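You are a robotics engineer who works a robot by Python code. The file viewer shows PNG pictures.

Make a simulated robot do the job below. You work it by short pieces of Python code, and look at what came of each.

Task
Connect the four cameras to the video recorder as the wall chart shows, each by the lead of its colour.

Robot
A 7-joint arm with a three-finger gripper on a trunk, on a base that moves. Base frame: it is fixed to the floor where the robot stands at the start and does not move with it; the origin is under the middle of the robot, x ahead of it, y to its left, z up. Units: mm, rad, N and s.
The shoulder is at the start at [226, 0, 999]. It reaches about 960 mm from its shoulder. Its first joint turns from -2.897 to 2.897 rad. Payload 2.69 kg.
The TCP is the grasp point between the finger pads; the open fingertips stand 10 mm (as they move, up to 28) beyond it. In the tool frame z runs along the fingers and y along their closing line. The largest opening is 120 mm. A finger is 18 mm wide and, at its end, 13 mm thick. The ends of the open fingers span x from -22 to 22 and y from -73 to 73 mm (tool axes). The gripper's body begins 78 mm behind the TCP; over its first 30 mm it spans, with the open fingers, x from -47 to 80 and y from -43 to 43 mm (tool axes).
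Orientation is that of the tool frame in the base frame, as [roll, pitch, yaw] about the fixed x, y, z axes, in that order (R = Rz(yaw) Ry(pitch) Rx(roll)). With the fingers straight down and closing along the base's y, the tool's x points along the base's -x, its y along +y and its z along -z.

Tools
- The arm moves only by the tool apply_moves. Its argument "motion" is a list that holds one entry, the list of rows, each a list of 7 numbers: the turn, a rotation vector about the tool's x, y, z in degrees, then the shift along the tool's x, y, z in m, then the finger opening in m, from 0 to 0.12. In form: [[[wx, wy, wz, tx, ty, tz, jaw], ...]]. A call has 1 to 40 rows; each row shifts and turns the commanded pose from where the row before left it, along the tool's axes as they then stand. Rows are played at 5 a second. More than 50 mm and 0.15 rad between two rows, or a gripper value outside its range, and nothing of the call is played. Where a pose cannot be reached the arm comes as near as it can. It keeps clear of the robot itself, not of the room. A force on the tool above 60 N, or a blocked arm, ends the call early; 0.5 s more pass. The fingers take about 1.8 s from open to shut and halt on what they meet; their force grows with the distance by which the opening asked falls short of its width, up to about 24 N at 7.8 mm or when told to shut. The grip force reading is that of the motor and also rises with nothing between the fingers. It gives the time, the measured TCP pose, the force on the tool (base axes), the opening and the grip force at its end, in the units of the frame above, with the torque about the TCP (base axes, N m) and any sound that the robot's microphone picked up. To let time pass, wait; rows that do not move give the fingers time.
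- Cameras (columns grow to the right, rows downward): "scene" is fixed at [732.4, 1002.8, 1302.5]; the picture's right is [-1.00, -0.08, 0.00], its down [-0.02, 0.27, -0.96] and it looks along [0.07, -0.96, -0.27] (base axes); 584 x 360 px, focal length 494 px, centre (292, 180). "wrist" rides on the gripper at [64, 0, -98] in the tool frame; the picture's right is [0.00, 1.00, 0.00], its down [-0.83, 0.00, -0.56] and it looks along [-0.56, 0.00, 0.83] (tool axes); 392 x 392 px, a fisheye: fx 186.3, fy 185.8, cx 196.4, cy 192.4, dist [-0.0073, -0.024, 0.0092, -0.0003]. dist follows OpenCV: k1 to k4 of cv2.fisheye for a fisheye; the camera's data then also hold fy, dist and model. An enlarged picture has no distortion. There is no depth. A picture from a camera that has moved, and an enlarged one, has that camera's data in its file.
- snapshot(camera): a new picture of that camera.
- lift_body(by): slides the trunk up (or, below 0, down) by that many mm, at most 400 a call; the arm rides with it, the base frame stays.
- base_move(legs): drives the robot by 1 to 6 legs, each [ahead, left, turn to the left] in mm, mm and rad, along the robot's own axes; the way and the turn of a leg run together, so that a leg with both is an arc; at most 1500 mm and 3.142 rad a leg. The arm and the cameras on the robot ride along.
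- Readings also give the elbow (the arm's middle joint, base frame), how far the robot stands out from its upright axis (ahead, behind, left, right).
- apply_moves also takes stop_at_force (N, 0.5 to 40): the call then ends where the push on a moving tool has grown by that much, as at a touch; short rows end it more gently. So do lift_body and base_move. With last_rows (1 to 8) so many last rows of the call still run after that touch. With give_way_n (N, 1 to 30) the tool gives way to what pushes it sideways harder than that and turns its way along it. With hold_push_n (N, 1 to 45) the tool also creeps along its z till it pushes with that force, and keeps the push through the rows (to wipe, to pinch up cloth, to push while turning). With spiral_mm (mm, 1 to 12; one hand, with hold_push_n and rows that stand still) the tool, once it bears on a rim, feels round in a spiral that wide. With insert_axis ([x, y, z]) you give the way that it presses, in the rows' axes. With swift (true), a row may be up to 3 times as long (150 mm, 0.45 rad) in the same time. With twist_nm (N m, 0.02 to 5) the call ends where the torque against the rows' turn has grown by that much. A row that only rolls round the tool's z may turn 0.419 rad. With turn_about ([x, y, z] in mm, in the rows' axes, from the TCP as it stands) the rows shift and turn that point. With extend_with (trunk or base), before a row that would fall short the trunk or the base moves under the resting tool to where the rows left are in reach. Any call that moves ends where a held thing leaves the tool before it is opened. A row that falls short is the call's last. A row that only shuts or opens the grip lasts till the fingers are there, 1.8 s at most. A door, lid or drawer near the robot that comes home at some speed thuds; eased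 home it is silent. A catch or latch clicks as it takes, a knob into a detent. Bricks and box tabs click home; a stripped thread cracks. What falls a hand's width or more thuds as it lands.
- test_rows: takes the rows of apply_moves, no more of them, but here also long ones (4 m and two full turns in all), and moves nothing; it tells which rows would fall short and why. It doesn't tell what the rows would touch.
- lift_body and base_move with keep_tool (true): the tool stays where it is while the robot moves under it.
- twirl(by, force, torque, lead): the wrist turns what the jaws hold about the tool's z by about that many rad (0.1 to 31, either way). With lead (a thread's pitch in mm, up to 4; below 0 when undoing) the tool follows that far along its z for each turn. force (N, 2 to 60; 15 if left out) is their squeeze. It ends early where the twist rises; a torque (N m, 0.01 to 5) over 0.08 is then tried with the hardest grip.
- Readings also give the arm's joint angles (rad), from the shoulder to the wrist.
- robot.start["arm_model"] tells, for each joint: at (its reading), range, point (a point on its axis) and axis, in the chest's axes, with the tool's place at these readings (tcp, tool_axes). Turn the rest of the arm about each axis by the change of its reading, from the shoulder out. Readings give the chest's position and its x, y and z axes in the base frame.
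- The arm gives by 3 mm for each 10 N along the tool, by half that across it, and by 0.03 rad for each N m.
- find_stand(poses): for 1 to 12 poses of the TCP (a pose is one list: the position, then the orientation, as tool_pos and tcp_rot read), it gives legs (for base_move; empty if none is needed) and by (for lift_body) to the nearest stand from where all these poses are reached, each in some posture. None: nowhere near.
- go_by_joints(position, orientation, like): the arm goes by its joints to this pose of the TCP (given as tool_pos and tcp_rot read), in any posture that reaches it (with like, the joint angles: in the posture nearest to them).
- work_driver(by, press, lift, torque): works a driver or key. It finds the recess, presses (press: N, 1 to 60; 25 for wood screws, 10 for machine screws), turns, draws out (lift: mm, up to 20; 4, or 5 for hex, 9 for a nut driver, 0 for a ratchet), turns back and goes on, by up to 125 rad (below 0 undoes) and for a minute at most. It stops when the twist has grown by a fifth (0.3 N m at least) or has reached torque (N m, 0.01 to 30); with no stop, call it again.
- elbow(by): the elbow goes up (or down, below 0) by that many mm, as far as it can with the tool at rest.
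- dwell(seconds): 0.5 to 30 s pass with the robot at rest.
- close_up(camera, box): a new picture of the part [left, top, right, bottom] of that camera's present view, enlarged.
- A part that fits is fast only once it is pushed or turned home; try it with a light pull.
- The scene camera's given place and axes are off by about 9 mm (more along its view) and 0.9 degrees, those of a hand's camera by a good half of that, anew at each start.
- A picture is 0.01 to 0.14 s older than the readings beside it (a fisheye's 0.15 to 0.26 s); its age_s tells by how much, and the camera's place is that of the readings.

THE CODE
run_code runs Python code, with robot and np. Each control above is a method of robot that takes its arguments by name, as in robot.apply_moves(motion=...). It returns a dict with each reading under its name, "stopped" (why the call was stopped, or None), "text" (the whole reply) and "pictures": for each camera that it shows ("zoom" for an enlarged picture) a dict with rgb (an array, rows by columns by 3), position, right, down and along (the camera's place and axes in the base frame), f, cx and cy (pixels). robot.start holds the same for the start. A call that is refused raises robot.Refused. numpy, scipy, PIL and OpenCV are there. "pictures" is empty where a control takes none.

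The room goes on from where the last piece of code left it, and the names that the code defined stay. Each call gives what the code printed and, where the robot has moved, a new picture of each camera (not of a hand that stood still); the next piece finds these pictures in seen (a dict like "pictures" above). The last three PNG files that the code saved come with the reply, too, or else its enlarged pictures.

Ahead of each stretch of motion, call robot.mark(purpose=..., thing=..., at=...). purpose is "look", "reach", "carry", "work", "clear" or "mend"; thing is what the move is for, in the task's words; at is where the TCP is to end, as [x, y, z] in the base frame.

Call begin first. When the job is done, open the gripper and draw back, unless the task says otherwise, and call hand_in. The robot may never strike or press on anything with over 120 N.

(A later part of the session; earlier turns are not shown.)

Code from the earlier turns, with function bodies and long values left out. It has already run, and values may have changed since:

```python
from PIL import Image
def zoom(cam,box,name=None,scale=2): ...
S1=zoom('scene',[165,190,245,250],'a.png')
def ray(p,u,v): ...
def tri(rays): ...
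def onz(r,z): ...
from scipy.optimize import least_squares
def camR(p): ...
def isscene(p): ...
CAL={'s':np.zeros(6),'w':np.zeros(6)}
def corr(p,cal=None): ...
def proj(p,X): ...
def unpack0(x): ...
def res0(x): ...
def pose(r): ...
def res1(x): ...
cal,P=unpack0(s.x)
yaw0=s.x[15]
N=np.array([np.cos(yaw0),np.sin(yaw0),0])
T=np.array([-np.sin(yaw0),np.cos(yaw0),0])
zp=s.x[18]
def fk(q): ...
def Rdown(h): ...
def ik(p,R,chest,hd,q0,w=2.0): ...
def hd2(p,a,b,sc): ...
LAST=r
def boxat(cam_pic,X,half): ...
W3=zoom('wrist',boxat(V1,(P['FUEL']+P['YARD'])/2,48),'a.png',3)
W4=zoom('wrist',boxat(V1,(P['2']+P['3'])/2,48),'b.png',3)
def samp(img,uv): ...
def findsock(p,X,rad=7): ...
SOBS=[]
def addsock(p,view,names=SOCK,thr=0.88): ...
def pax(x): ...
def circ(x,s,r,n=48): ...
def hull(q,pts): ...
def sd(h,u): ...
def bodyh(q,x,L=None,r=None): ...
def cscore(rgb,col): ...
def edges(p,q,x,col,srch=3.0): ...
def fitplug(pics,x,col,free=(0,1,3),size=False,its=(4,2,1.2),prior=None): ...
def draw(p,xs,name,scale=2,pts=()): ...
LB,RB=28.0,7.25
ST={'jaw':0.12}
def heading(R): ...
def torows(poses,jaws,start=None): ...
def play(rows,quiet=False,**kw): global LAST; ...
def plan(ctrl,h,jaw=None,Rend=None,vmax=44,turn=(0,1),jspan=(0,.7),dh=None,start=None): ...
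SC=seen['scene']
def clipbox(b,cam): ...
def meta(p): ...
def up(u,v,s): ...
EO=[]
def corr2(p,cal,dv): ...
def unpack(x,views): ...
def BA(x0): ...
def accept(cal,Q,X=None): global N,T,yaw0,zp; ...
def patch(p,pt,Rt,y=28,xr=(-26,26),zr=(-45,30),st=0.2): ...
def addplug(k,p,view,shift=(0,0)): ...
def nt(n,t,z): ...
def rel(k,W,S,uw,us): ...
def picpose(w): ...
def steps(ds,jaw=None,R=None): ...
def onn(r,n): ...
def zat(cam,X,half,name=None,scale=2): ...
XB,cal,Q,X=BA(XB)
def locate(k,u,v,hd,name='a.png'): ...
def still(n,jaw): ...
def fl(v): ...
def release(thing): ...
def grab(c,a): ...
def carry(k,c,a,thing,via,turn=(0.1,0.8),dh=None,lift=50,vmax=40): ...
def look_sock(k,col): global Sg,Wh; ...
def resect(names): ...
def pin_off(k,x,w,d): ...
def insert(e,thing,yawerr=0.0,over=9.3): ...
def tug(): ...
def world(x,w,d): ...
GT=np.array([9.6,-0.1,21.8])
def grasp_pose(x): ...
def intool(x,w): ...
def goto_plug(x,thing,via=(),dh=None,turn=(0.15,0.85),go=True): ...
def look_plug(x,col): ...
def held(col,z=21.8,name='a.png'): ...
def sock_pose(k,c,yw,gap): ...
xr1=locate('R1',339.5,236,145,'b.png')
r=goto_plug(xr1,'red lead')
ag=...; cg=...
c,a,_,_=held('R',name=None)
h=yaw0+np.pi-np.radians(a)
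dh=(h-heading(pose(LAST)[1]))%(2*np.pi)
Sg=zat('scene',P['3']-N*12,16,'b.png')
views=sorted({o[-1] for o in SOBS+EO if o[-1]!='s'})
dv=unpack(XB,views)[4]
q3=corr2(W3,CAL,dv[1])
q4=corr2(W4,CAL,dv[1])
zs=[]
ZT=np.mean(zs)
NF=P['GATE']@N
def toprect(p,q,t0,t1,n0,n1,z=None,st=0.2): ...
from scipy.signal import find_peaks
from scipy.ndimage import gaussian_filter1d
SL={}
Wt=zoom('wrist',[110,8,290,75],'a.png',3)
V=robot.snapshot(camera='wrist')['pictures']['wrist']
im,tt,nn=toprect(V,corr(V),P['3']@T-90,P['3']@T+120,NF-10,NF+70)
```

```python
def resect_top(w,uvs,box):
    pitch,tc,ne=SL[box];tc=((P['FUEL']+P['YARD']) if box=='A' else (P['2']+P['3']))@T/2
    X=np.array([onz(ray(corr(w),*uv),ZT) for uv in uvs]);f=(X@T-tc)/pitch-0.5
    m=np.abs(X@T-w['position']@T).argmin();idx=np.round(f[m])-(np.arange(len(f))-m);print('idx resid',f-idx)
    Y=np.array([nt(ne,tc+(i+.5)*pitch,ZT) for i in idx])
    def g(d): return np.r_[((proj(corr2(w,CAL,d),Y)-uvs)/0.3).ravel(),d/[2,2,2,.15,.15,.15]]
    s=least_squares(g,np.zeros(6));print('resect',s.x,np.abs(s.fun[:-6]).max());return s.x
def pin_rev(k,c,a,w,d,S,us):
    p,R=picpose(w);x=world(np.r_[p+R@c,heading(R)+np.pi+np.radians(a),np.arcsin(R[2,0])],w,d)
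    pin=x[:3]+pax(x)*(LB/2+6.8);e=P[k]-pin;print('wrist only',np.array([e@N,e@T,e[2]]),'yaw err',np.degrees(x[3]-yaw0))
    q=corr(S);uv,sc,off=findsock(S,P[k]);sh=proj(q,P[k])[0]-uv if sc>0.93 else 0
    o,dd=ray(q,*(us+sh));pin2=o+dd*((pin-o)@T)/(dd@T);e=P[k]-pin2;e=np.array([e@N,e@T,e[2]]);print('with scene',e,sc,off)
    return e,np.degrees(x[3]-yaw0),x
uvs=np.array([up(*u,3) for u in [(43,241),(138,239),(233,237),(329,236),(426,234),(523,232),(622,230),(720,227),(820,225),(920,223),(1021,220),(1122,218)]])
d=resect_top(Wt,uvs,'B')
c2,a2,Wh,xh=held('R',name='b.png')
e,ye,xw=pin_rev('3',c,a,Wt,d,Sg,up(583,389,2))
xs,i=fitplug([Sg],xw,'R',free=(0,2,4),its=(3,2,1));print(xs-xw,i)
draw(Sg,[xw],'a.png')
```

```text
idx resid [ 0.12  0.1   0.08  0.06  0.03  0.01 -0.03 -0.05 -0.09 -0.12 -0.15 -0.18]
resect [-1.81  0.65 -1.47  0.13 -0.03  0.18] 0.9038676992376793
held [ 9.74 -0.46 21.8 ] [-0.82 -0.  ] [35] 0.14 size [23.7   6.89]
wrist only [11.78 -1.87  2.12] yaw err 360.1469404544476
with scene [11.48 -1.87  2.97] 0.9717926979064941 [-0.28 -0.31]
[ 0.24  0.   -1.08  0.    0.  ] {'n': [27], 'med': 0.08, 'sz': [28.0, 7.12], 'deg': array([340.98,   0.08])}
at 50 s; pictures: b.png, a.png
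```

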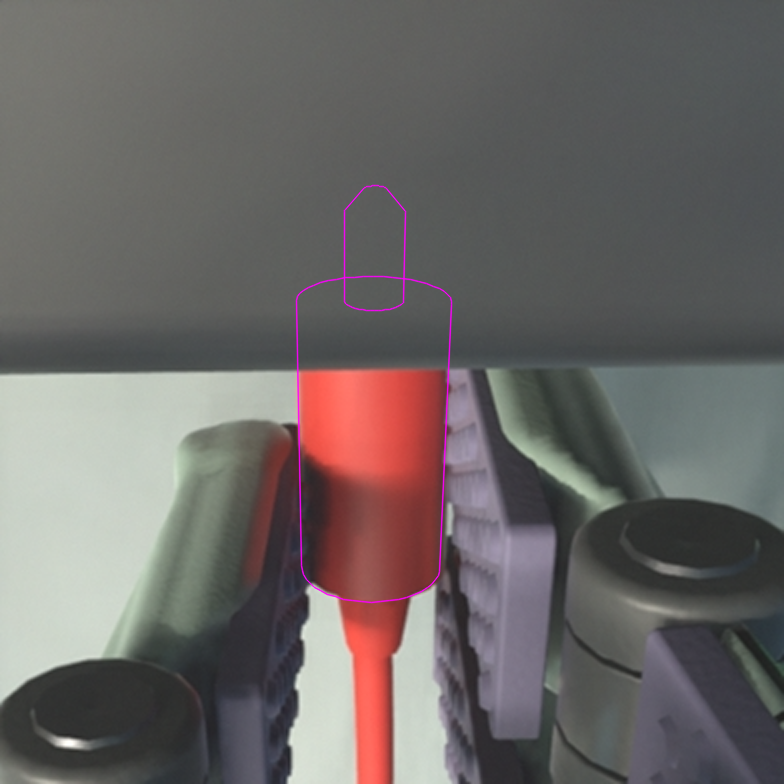

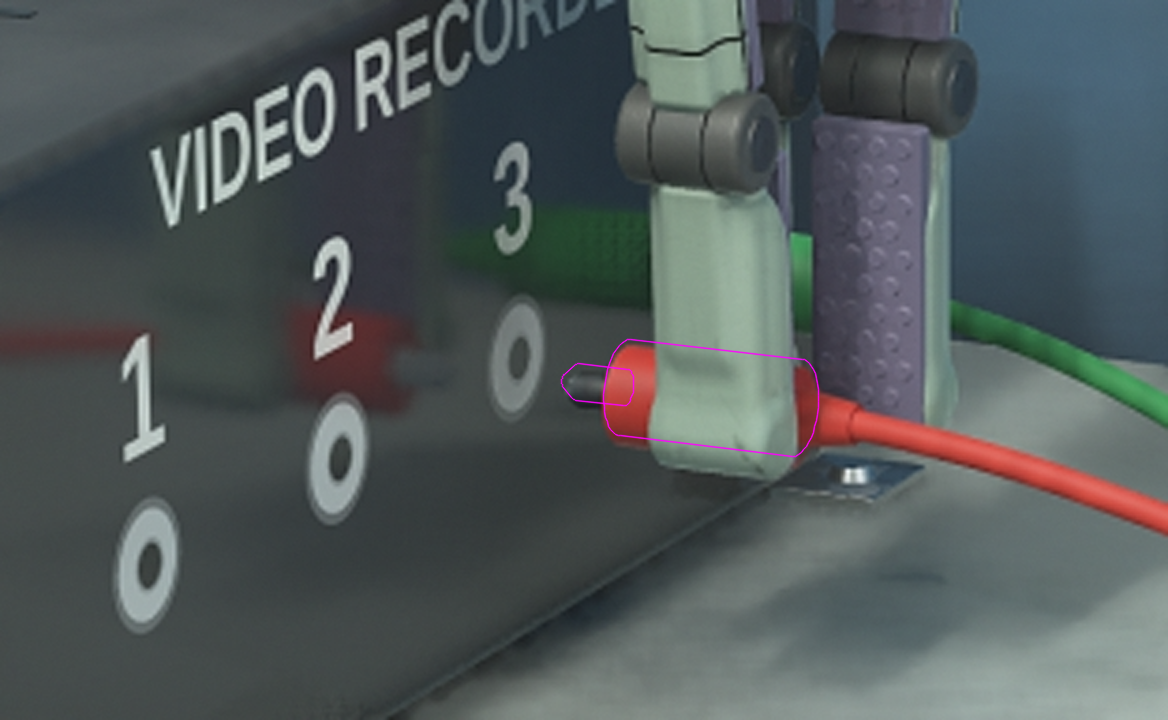

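```python
ok=insert([11.5,-1.85,2.85],'red lead',-0.7)
if ok: tug()
Si=zat('scene',P['3']-N*12,16,'b.png')
```

```text
t 52.1 pos [ 933.6 -571.   867.6] nt 1069.3 -232.9 hd 161.04 z-ax [-0.65  0.56] F(n,t,z) [-9.73  3.92  0.9 ] w 14.0 23.4 stop None
   > joints allow a turn about the tool's z of: [3.84, -2.269]
at 52 s; pictures: scene, wrist, b.png
```

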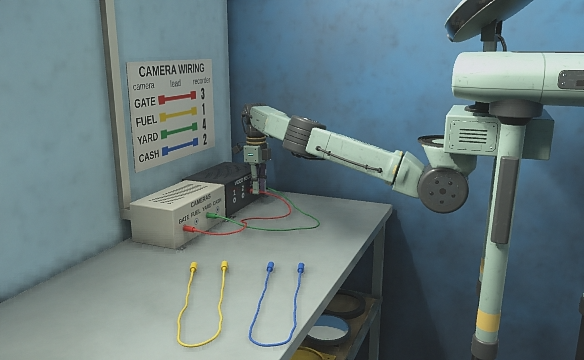

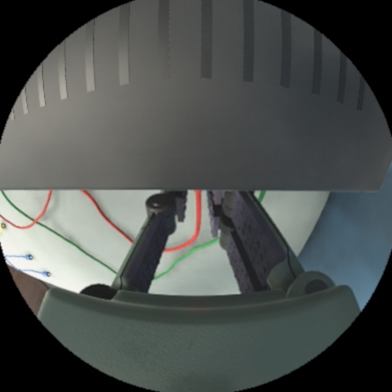

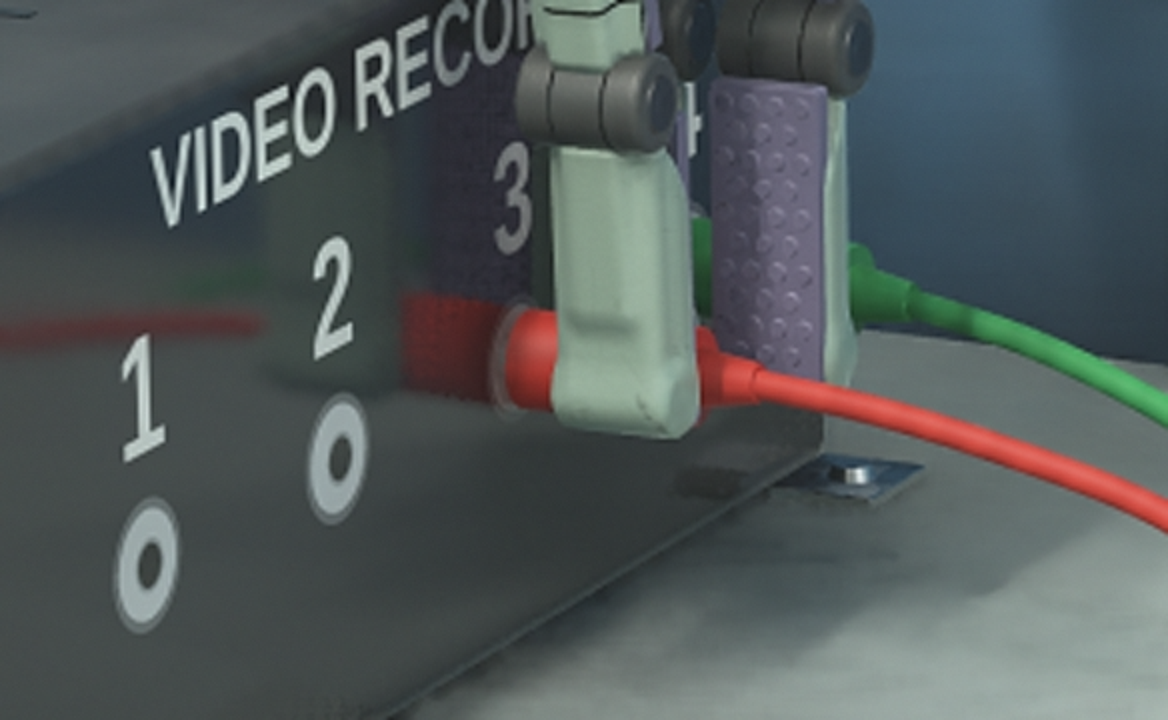

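```python
r=play(steps([(1.0,0.9,0.2),(1.2,0,0),(0,0,0)]),stop_at_force=14,quiet=True)
if 'snap' in r['text']: tug()
Si=zat('scene',P['3']-N*12,16,'b.png')
```

```text
t 52.9 pos [ 935.4 -571.7  868.1] nt 1071.2 -233.0 hd 160.92 z-ax [-0.56  0.47] F(n,t,z) [-9.66  1.3   0.7 ] w 14.0 23.7 stop None
   > joints allow a turn about the tool's z of: [3.84, -2.269]
   > heard: snap
t 53.8 pos [ 935.2 -571.5  867.8] nt 1071.0 -232.9 hd 160.86 z-ax [-0.1  -0.12] F(n,t,z) [ 3.6  -1.82 -2.9 ] w 14.0 23.6 stop None
   > mean force: [2.6, -2.85, -1.76]
   > joints allow a turn about the tool's z of: [3.84, -2.269]
back 5.1848964924204965 pull 3.391449565512132 -1.8386326018505088 -1.76
at 54 s; pictures: scene, wrist, b.png
```

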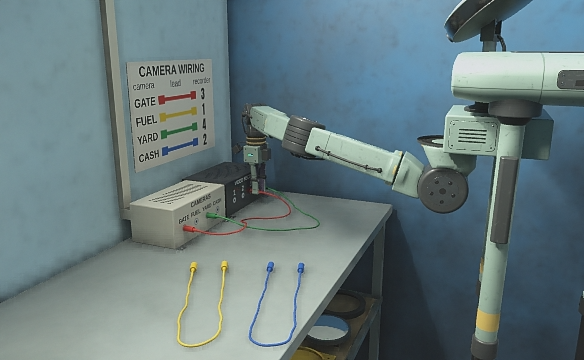

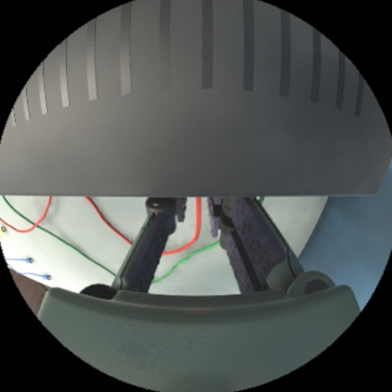

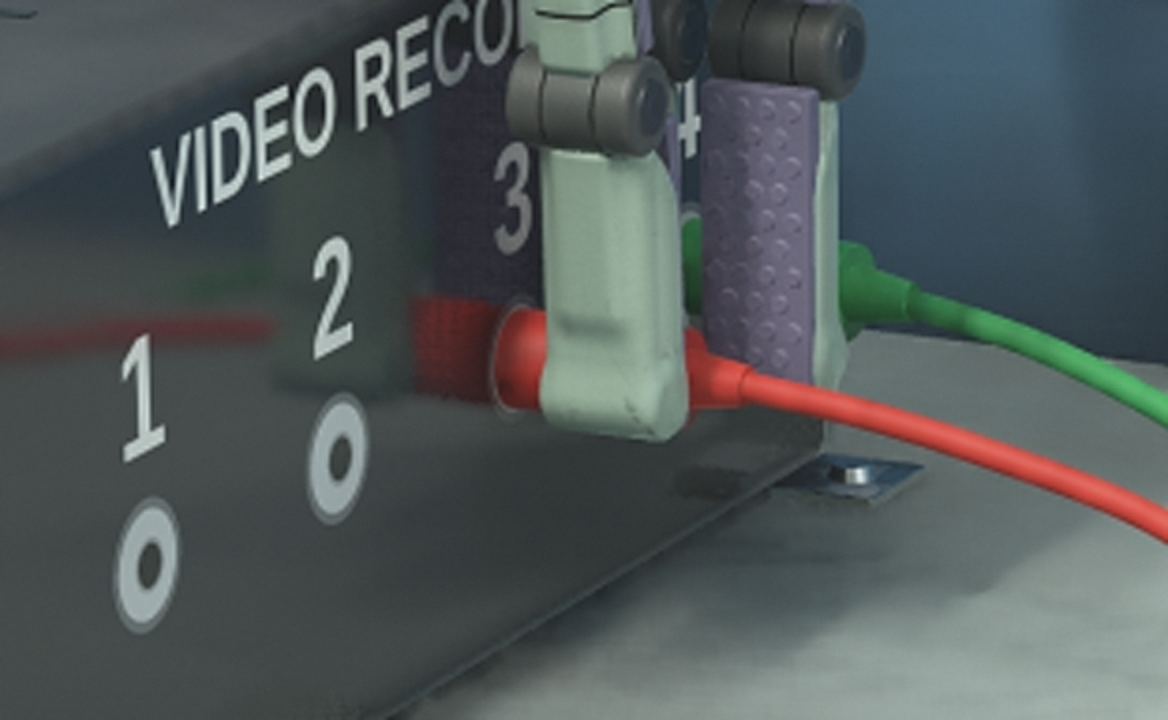

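```python
u=proj(corr(SC),P['Y1'])[0];xy1=locate('Y1',*u,-81,'b.png')
release('red lead')
r=goto_plug(xy1,'yellow lead',via=[nt(1000,-130,935),nt(985,150,930)])
if r: cg,ag=look_plug(xy1,'Y')
```

```text
Y1 [1019.57  -60.38  807.54   -1.42    0.  ] {'n': [66], 'med': 0.17, 'sz': [28.0, 7.12], 'deg': array([-81.6,   0. ])} 983 278
t 55.0 pos [ 935.2 -571.6  867.8] nt 1071.0 -232.9 hd 160.75 z-ax [-0.14 -0.23] F(n,t,z) [-0.22  0.03  0.2 ] w 31.9 0.1 stop None
   > mean force: [-0.13, -0.16, 0.21]
   > joints allow a turn about the tool's z of: [3.84, -2.269]
19 every row is in reach [1018.06  -50.89  829.34]
t 58.9 pos [1018.3  -49.1  834.6] nt 978.0 287.9 hd 98.87 z-ax [-0.14  0.33] F(n,t,z) [-0.62 -0.96 -0.1 ] w 31.9 0.0 stop None
   q [-1.182, 1.702, 1.536, 1.445, 1.447, 1.628, 0.827] elbow [700.7, 119.9, 1046.8] chest z 1000.1
   > mean force: [-0.35, 0.34, -0.32]
   > joints allow a turn about the tool's z of: [2.094, -3.84]
plug [1023.73  -59.84  808.67   -1.42    0.  ] [63] 0.07 in tool [11.57 -2.67 27.46] [-0.46  0.36] pic-read [1.03 0.1  1.61]
   size [27.84  7.21]
at 59 s; pictures: scene, wrist, b.png, a.png
```

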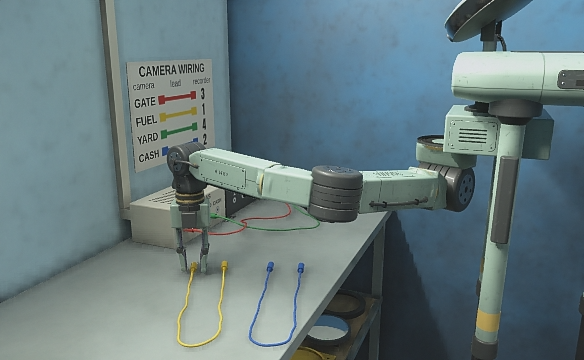

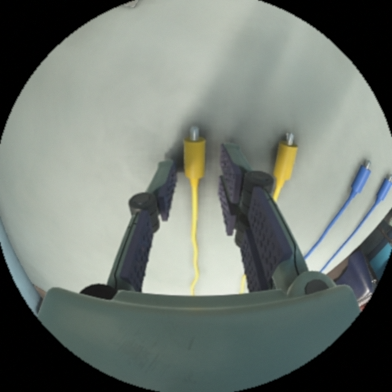

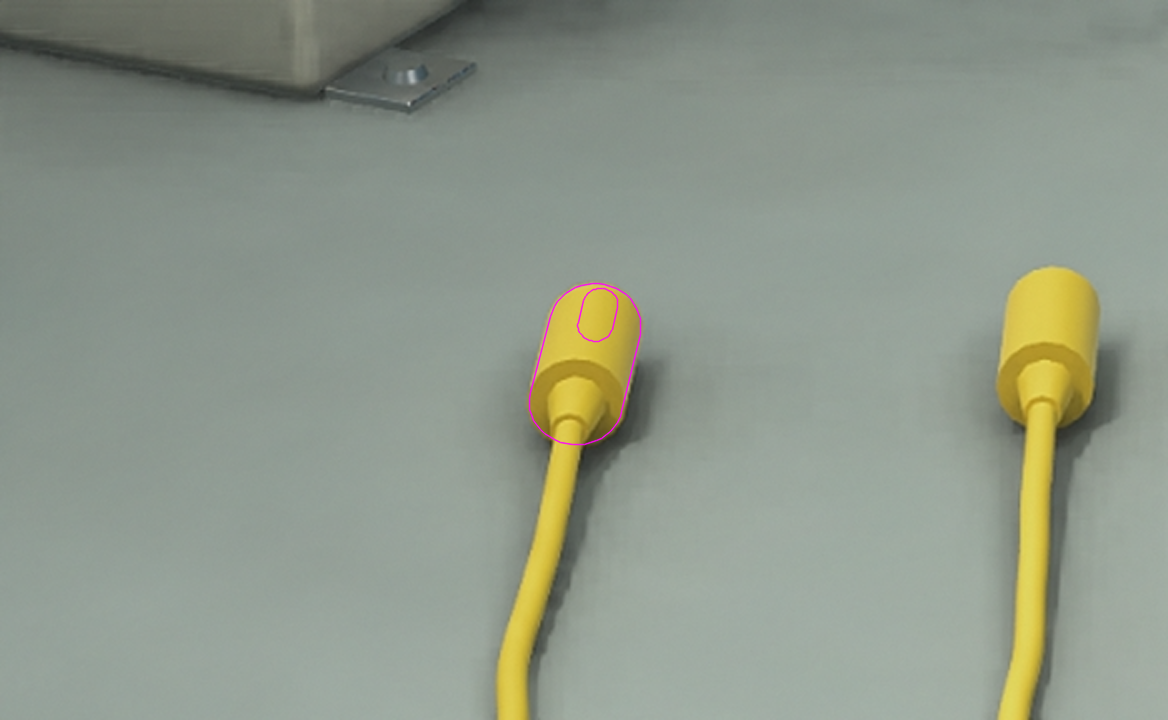

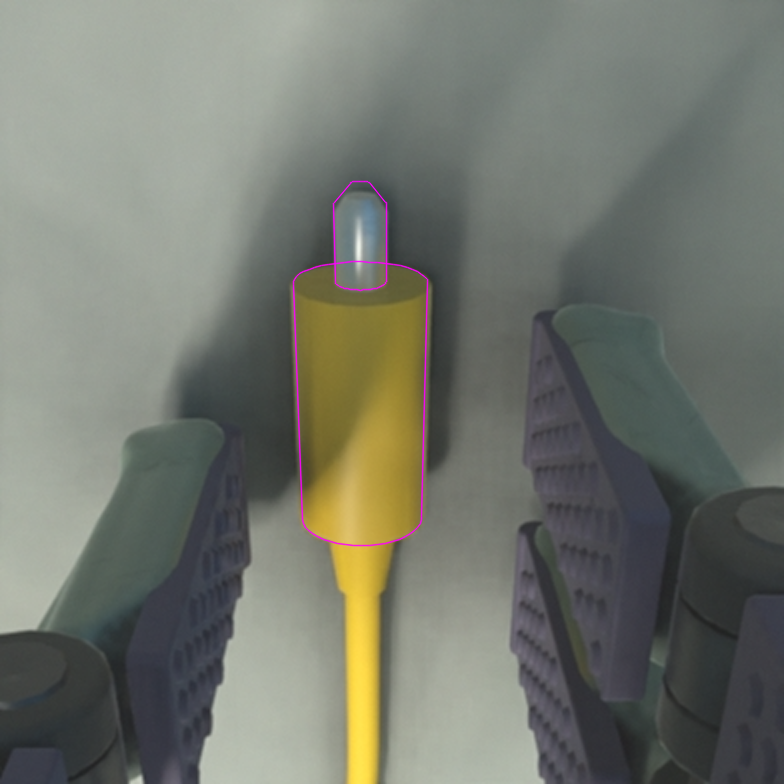

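```python
grab(cg+[0,0,0.3],ag)
c,a,_,_=held('Y',name=None)
assert 13<LAST['gripper_width']<17
carry('FUEL',c+[0,0,1],a-0.8,'yellow lead',lambda tg:[nt(980,190,905),nt(995,tg@T,tg[2]+26)],lift=60,turn=(0.15,0.85))
Sg=zat('scene',P['FUEL']-N*12,16,'b.png')
Wt=zoom('wrist',[110,8,290,75],'a.png',3)
c2,a2,Wh,xh=held('Y',name='c.png')
```

```text
t 59.8 pos [1021.1  -52.8  830.5] nt 981.9 285.3 hd 98.3 z-ax [-0.08  0.34] F(n,t,z) [-0.25  0.12  0.3 ] w 14.5 23.8 stop None
   > joints allow a turn about the tool's z of: [2.094, -3.84]
held [ 9.73 -0.28 21.8 ] [0.61 0.  ] [60] 0.08 size [27.61  7.07]
15 every row is in reach [1025.24 -257.52  867.31]
t 62.9 pos [1023.  -255.7  866.7] nt 1050.2 94.3 hd 160.63 z-ax [ 0.1  -0.06] F(n,t,z) [0.09 0.03 0.6 ] w 15.1 23.6 stop None
   q [-0.796, 1.824, 1.609, 1.365, 1.316, 1.585, -0.545] elbow [767.1, 1.9, 1087.2] chest z 1000.1
   > mean force: [0.12, 0.06, -0.44]
   > joints allow a turn about the tool's z of: [3.491, -2.618]
held [ 9.59 -0.32 21.8 ] [0.06 0.  ] [63] 0.11 size [27.5   7.03]
at 63 s; pictures: scene, wrist, b.png, a.png, c.png
```

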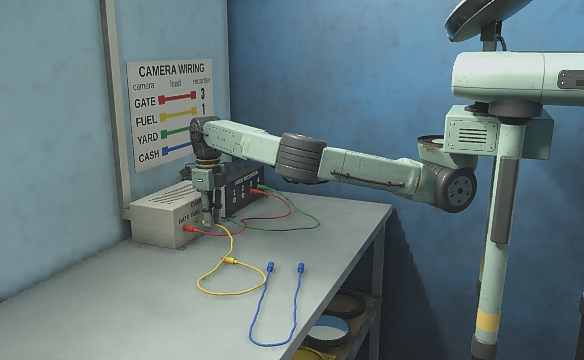

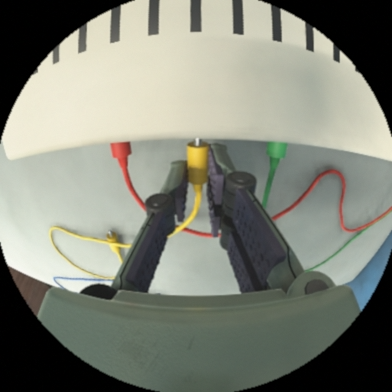

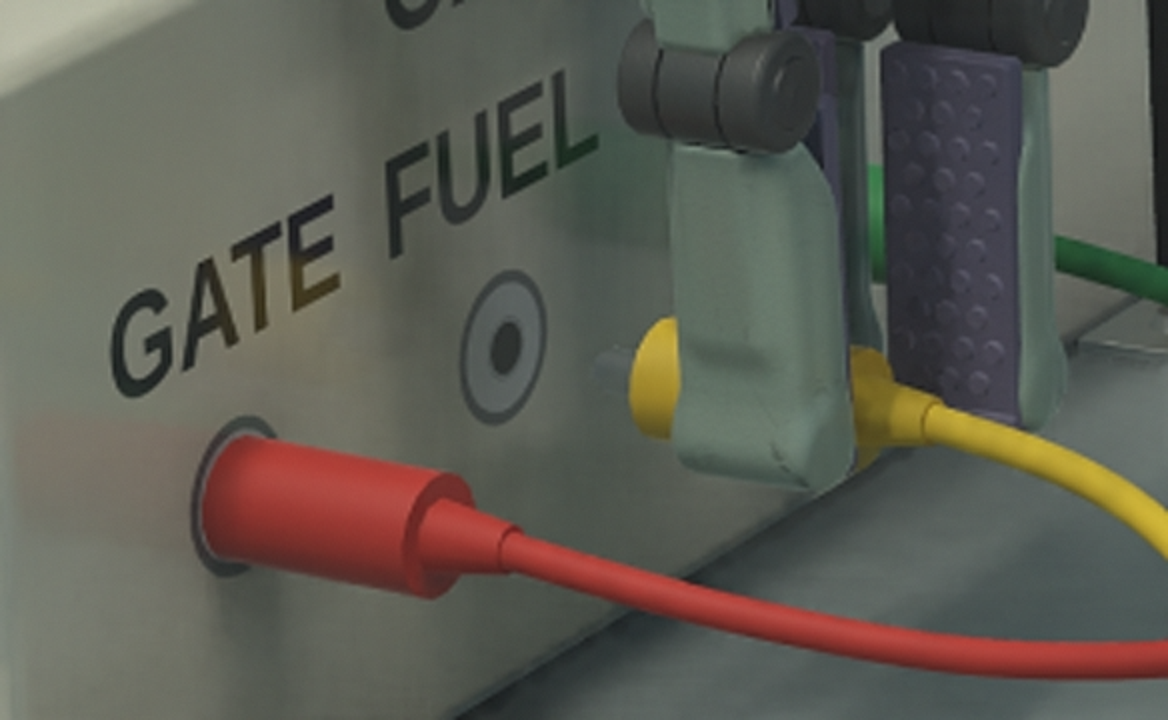

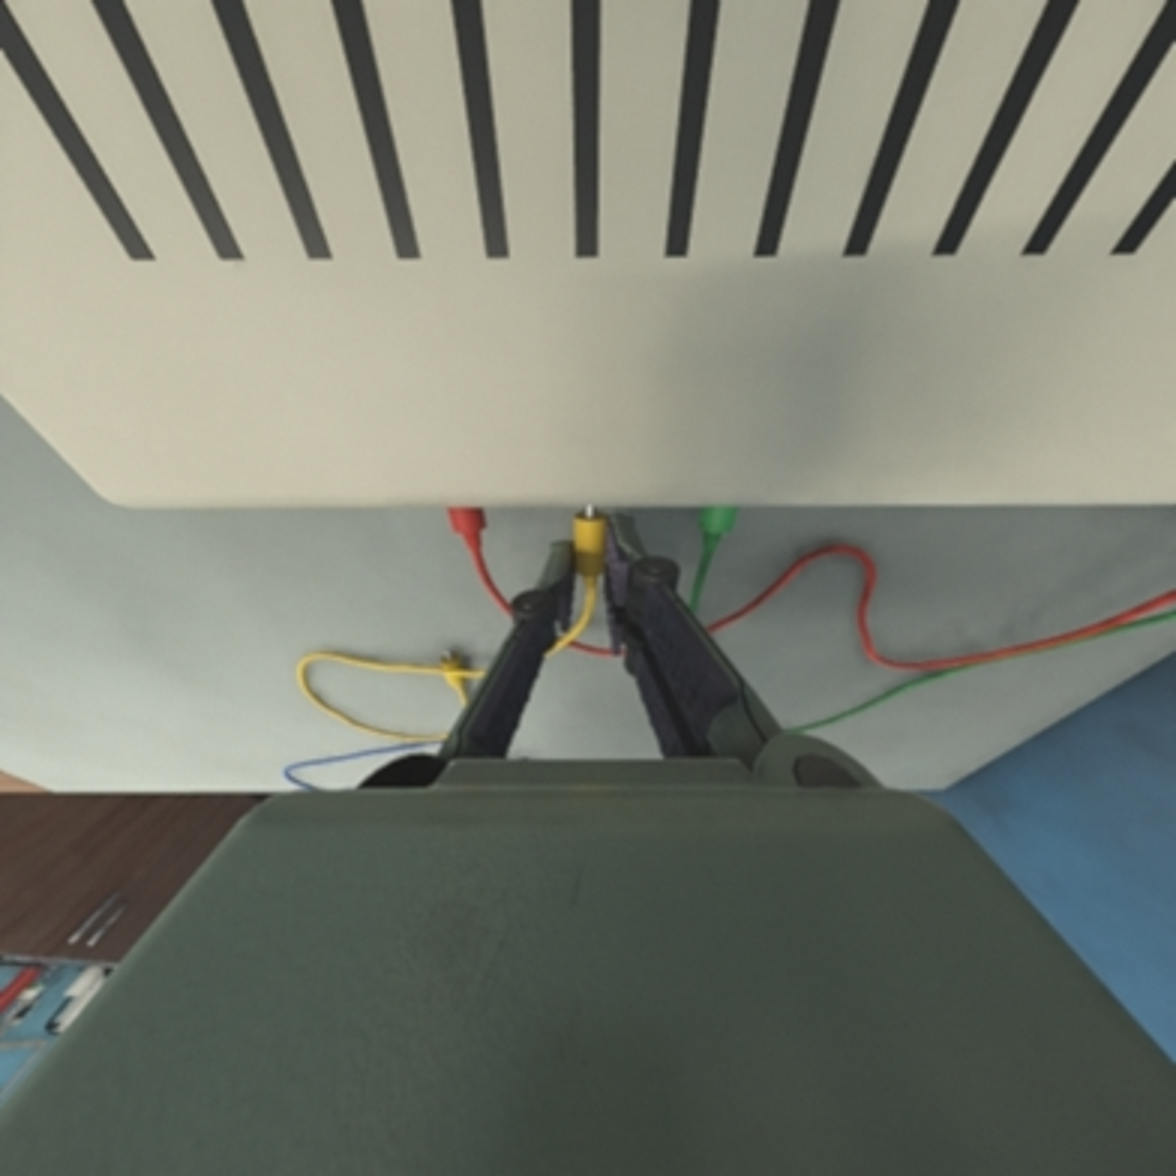

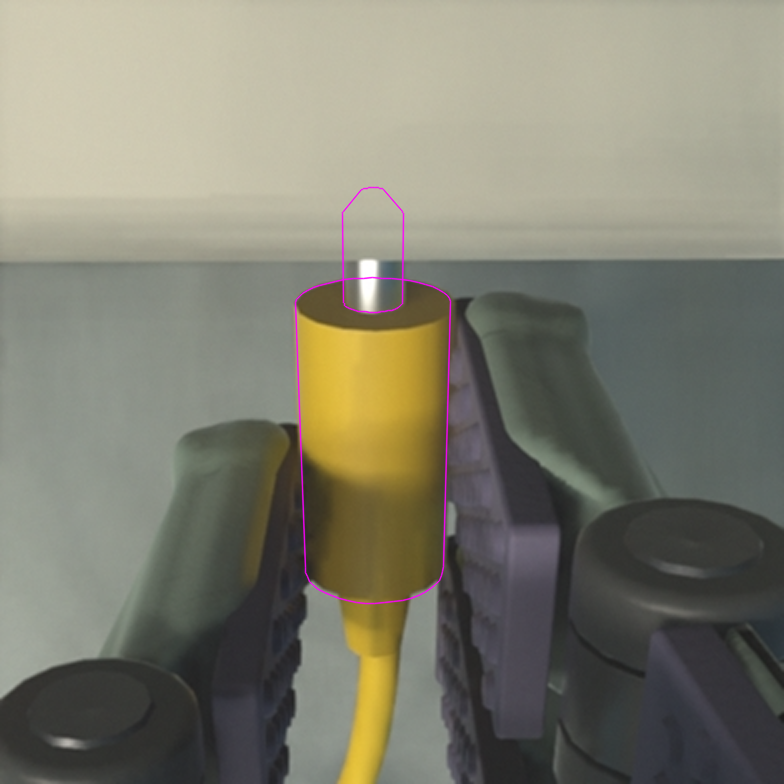

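```python
uvs=np.array([up(*u,3) for u in [(143,260),(231,260),(319,259),(408,259),(497,258),(587,258),(677,257),(766,257),(855,256),(944,256),(1033,255),(1123,254)]])
d=resect_top(Wt,uvs,'A')
e,ye,xw=pin_rev('FUEL',c2,a2,Wt,d,Sg,up(613,369,2))
xs,i=fitplug([Sg],xw,'Y',free=(0,2,4),its=(3,2,1));print(xs-xw,i)
draw(Sg,[xw],'a.png')
_=zoom('scene',[185,230,290,300],'b.png')
```

```text
idx resid [ 0.06  0.04  0.02 -0.01 -0.04 -0.08 -0.12 -0.15 -0.17 -0.2  -0.22 -0.24]
resect [-0.7   1.26 -1.6  -0.06  0.03  0.27] 1.0457633272167755
wrist only [14.93 -1.02 -0.96] yaw err 360.2101370748453
with scene [15.93 -1.02  0.18] 0.9778257012367249 [-0.18 -0.21]
[-0.97  0.   -1.51  0.   -0.01] {'n': [28], 'med': 0.04, 'sz': [28.0, 7.12], 'deg': array([341.05,  -0.24])}
at 63 s; pictures: a.png, b.png
```

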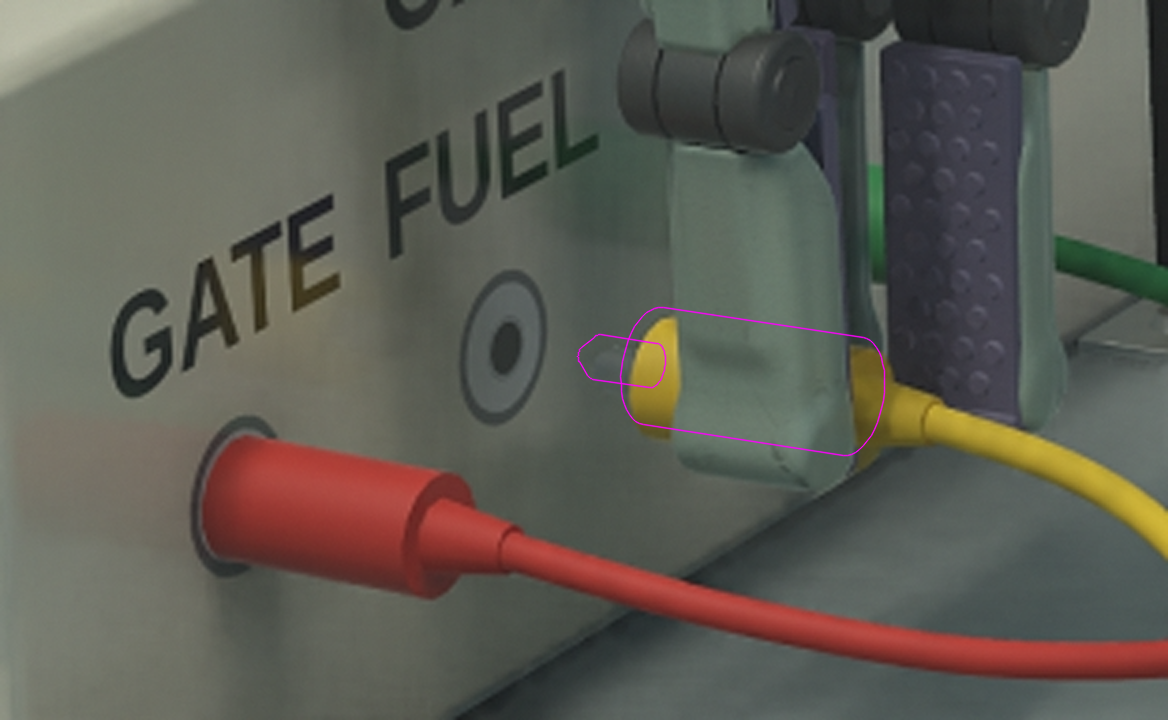

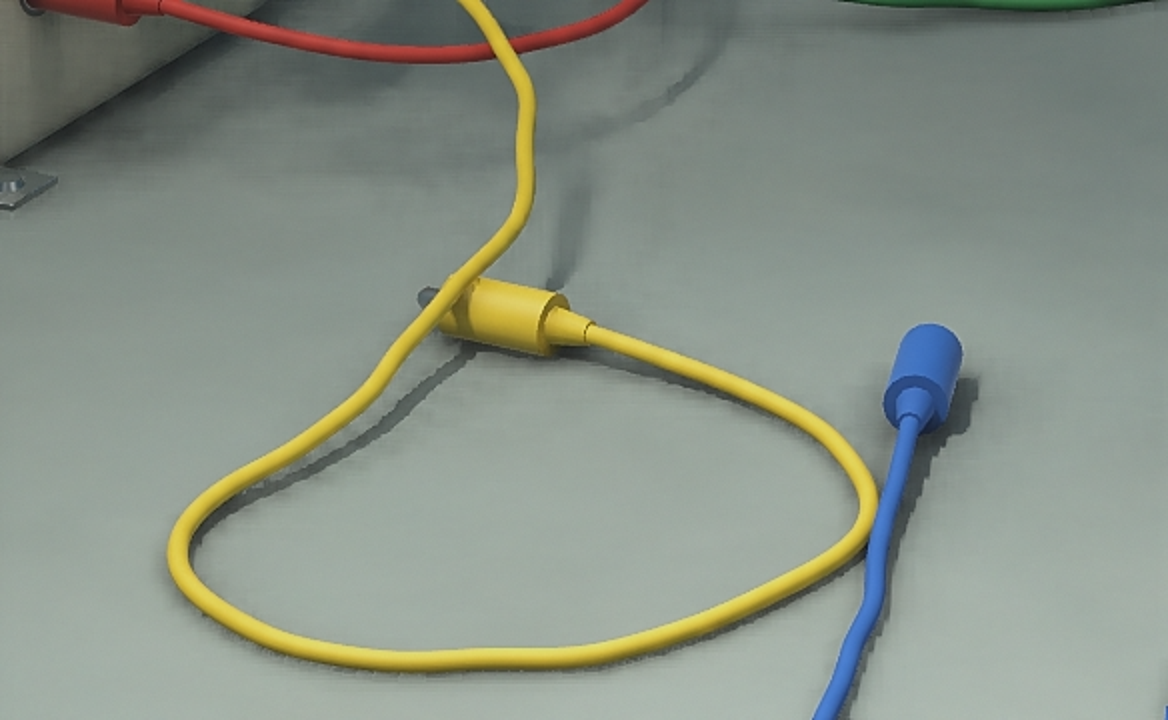

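```python
ok=insert([15.9,-0.8,0.3],'yellow lead',0.0,over=10.8)
if ok: tug()
Si=zat('scene',P['FUEL']-N*12,16,'a.png')
Sy=zoom('scene',[185,230,290,300],'b.png')
Wy=zoom('wrist',[40,185,180,300],'c.png',3)
```

```text
t 65.2 pos [1045.1 -264.4  867.3] nt 1074.0 93.3 hd 160.52 z-ax [-0.64  0.26] F(n,t,z) [-13.86   0.58   3.  ] w 14.7 23.9 stop None
   > joints allow a turn about the tool's z of: [3.491, -2.618]
   > heard: snap
t 66.3 pos [1044.8 -264.3  867. ] nt 1073.7 93.3 hd 160.63 z-ax [ 0.17 -0.02] F(n,t,z) [0.9  1.06 1.2 ] w 14.7 24.1 stop None
   > mean force: [1.82, 0.77, 1.96]
   > joints allow a turn about the tool's z of: [3.491, -2.618]
back 6.0 pull 1.4664023549262788 1.32475059292935 1.96
at 66 s; pictures: scene, wrist, a.png, b.png, c.png
```

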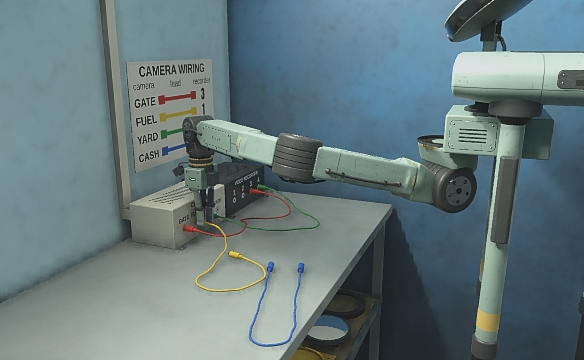

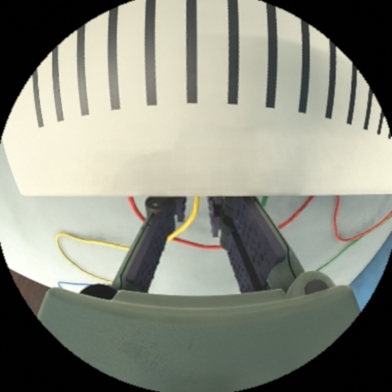

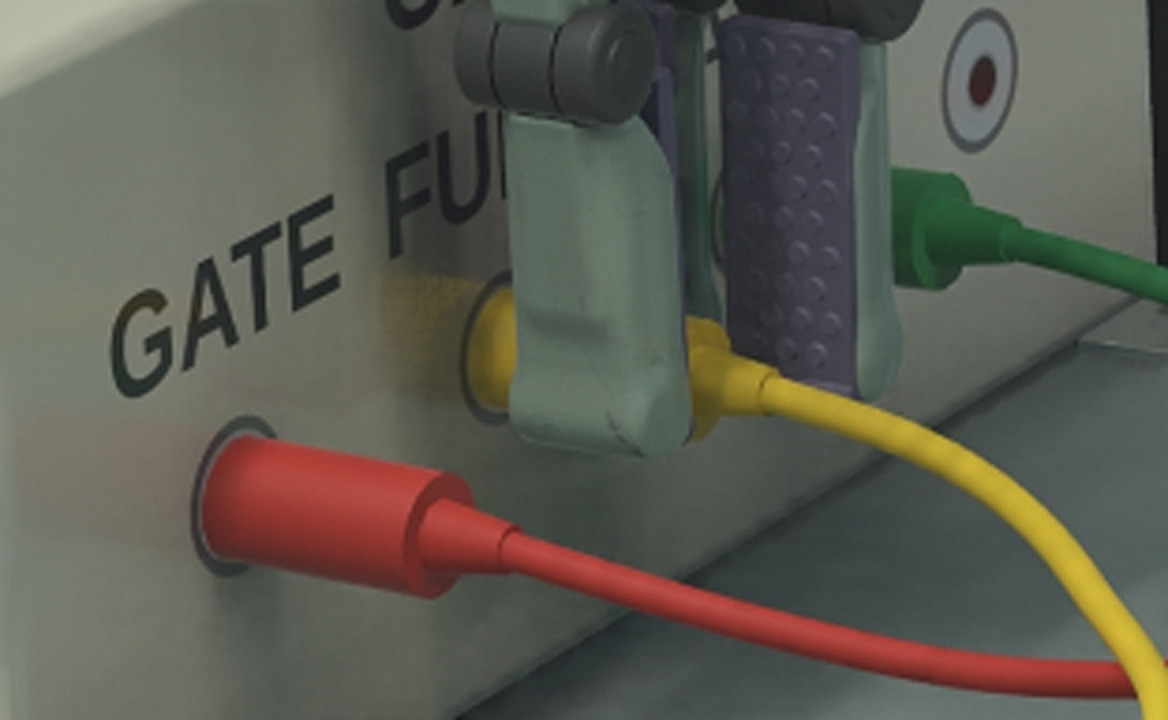

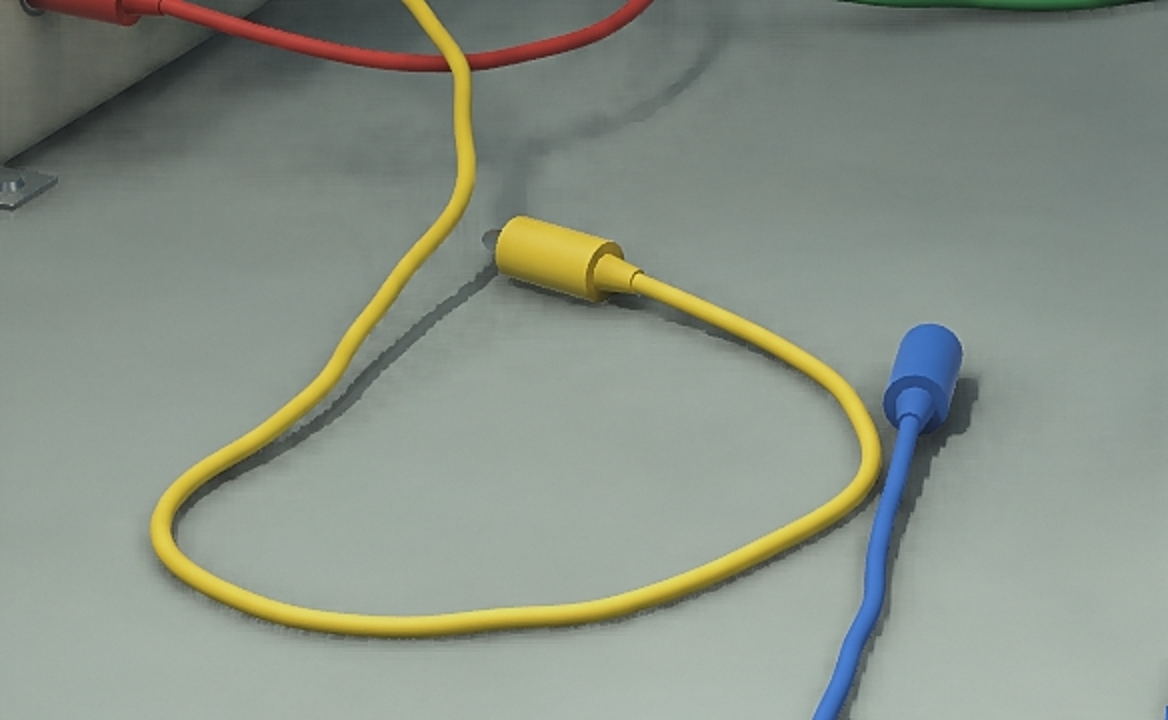

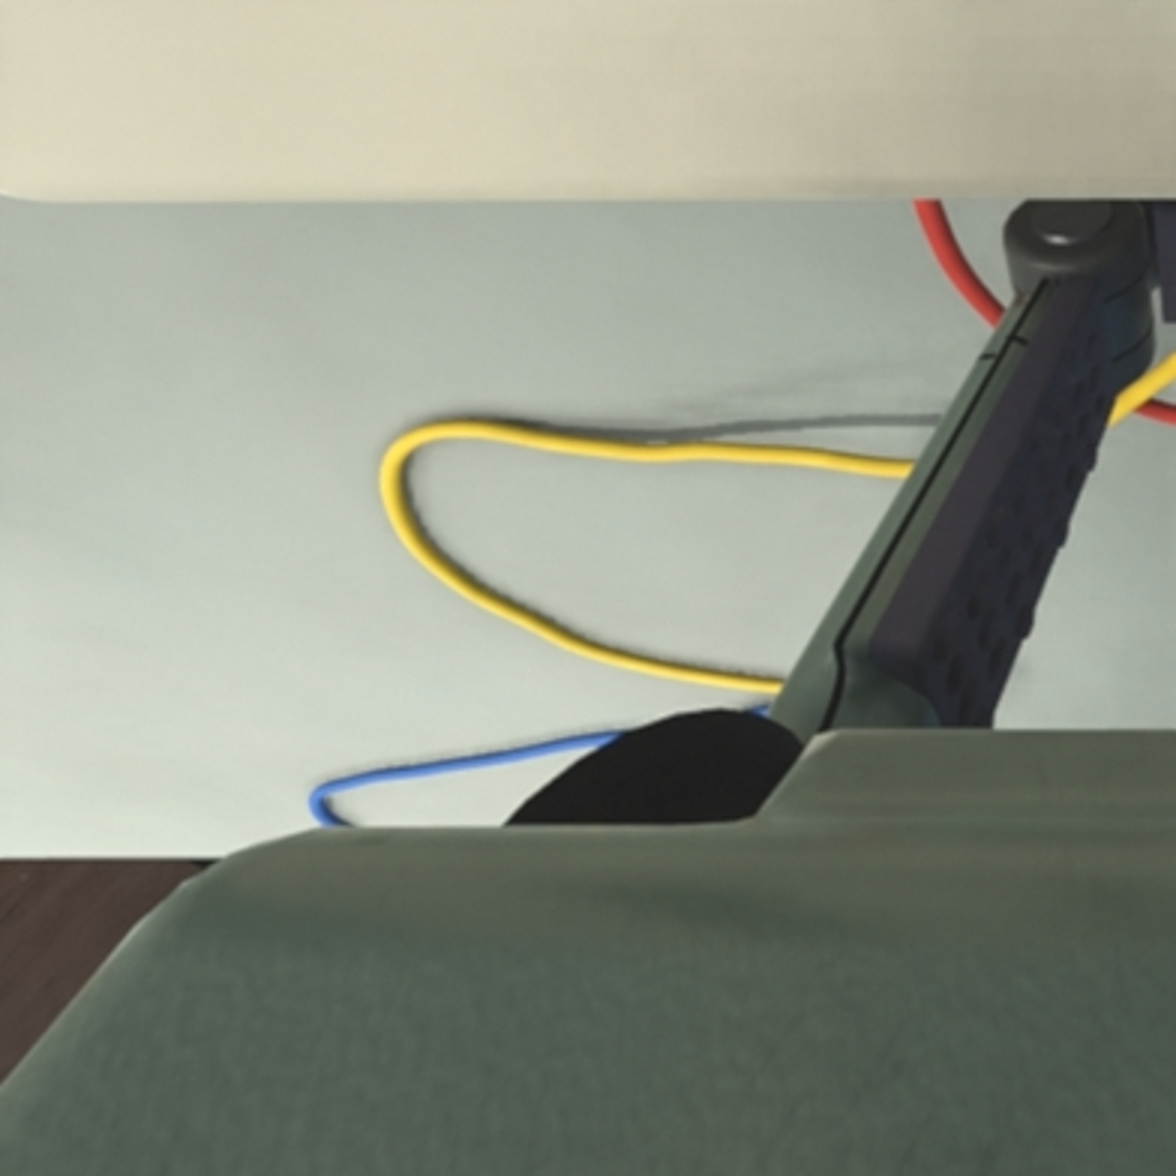

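```python
r=play(steps([(-0.9,0,0.3),(0,0,0),(0,0,0)]),quiet=True);print('pull',np.array(r['mean force'])@N)
def tug():
    F=np.array(LAST['wrist_force']);back=float(np.clip((-F@N+3.3)/2.5,2,7.5))
    r=play(steps([(-back/2,0,0),(-back/2,0,0),(0,0,0),(0,0,0)]),quiet=True);F=np.array(r['mean force']);print('back',back,'pull',F@N,F@T,F[2])
    return F@N
xy2=locate('Y2',235,255,-40,'b.png')
qy=corr(Wy);o,d1=ray(qy,*up(912,468,3));_,d2=ray(qy,*up(720,453,3));nn=np.cross(d1,d2)
g,Rg=grasp_pose(xy2)
for uv in ((462,100),(467,160),(458,205),(430,240),(395,290),(345,355)):
    o2,dd=ray(corr(Sy),*up(*uv,2));X=o2+dd*((o-o2)@nn)/(dd@nn);print(round(X@N),round(X@T),round(X[2]),Rg.T@(X-g))
```

```text
t 67.1 pos [1044.7 -264.3  866.9] nt 1073.6 93.3 hd 160.69 z-ax [ 0.41 -0.05] F(n,t,z) [6.02 1.88 0.6 ] w 14.7 24.1 stop None
   > mean force: [5.97, -0.58, 0.22]
   > joints allow a turn about the tool's z of: [3.491, -2.618]
pull 5.8295919857729395
Y2 [ 934.29 -137.22  807.54   -0.53    0.  ] {'n': [68], 'med': 0.15, 'sz': [28.0, 7.12], 'deg': array([-30.25,   0.  ])} 928 177
968 154 833 [53.34 14.63 -3.65]
958 169 824 [41.07  2.    5.04]
953 183 819 [ 33.08 -10.69  10.46]
951 199 816 [ 28.68 -25.86  13.04]
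949 219 812 [ 22.17 -45.69  16.99]
946 246 808 [ 14.36 -71.68  21.63]
at 67 s; pictures: scene, wrist, b.png
```

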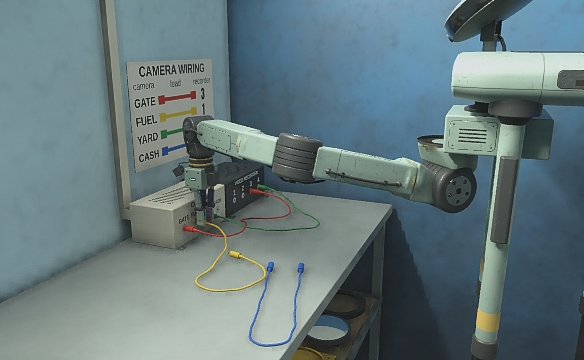

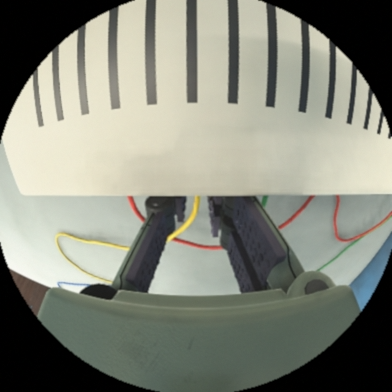

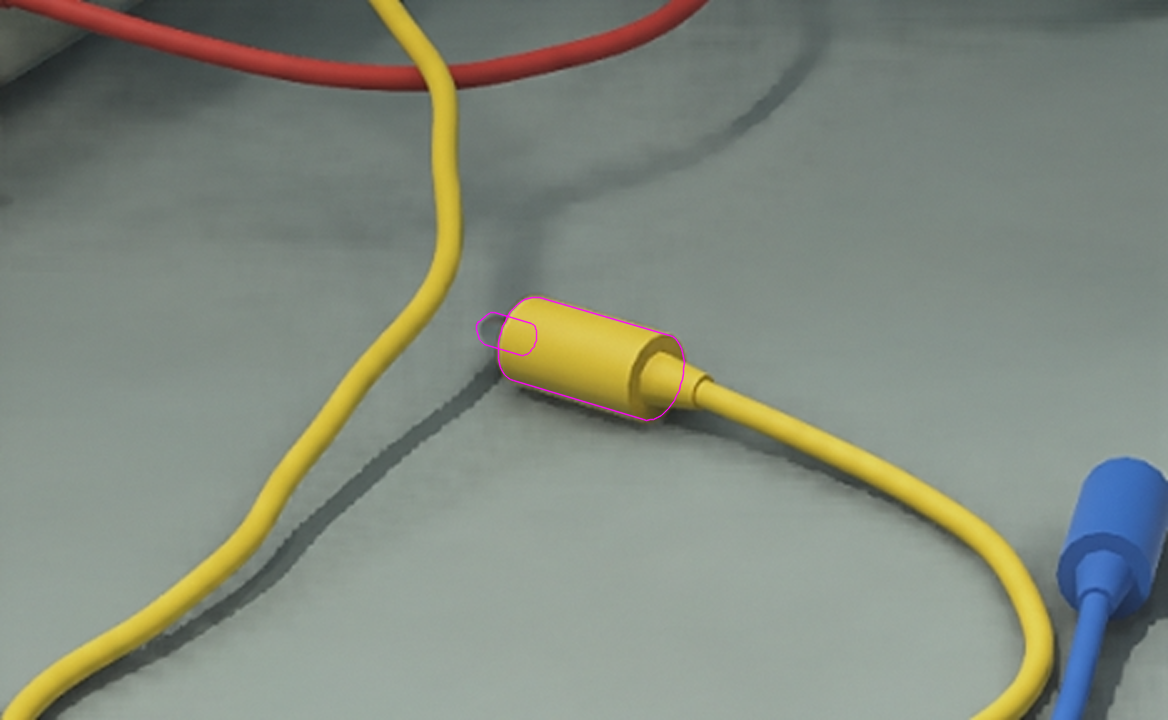

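```python
release('yellow lead')
r=goto_plug(xy2,'yellow lead')
if r: cg,ag=look_plug(xy2,'Y')
```

```text
t 68.3 pos [1044.7 -264.3  866.9] nt 1073.6 93.3 hd 160.69 z-ax [ 0.41 -0.05] F(n,t,z) [-0.59 -0.73 -0.2 ] w 31.8 0.1 stop None
   > mean force: [0.18, -0.15, -0.01]
   > joints allow a turn about the tool's z of: [3.491, -2.618]
10 every row is in reach [ 925.95 -132.47  829.34]
t 70.6 pos [ 924.1 -132.7  834.2] nt 916.5 178.0 hd 150.03 z-ax [-0.5   0.05] F(n,t,z) [0.18 0.38 0.  ] w 31.8 0.1 stop None
   q [-1.248, 1.798, 1.559, 1.85, 1.344, 1.525, -0.391] elbow [680.6, 132.8, 1081.3] chest z 999.2
   > mean force: [-0.03, -0.06, 0.09]
   > joints allow a turn about the tool's z of: [3.316, -2.618]
plug [ 935.81 -139.81  808.96   -0.54    0.  ] [62] 0.13 in tool [13.32 -0.46 27.18] [-1.25  0.38] pic-read [ 0.13 -0.9   2.03]
   size [27.79  7.26]
at 71 s; pictures: scene, wrist, a.png
```

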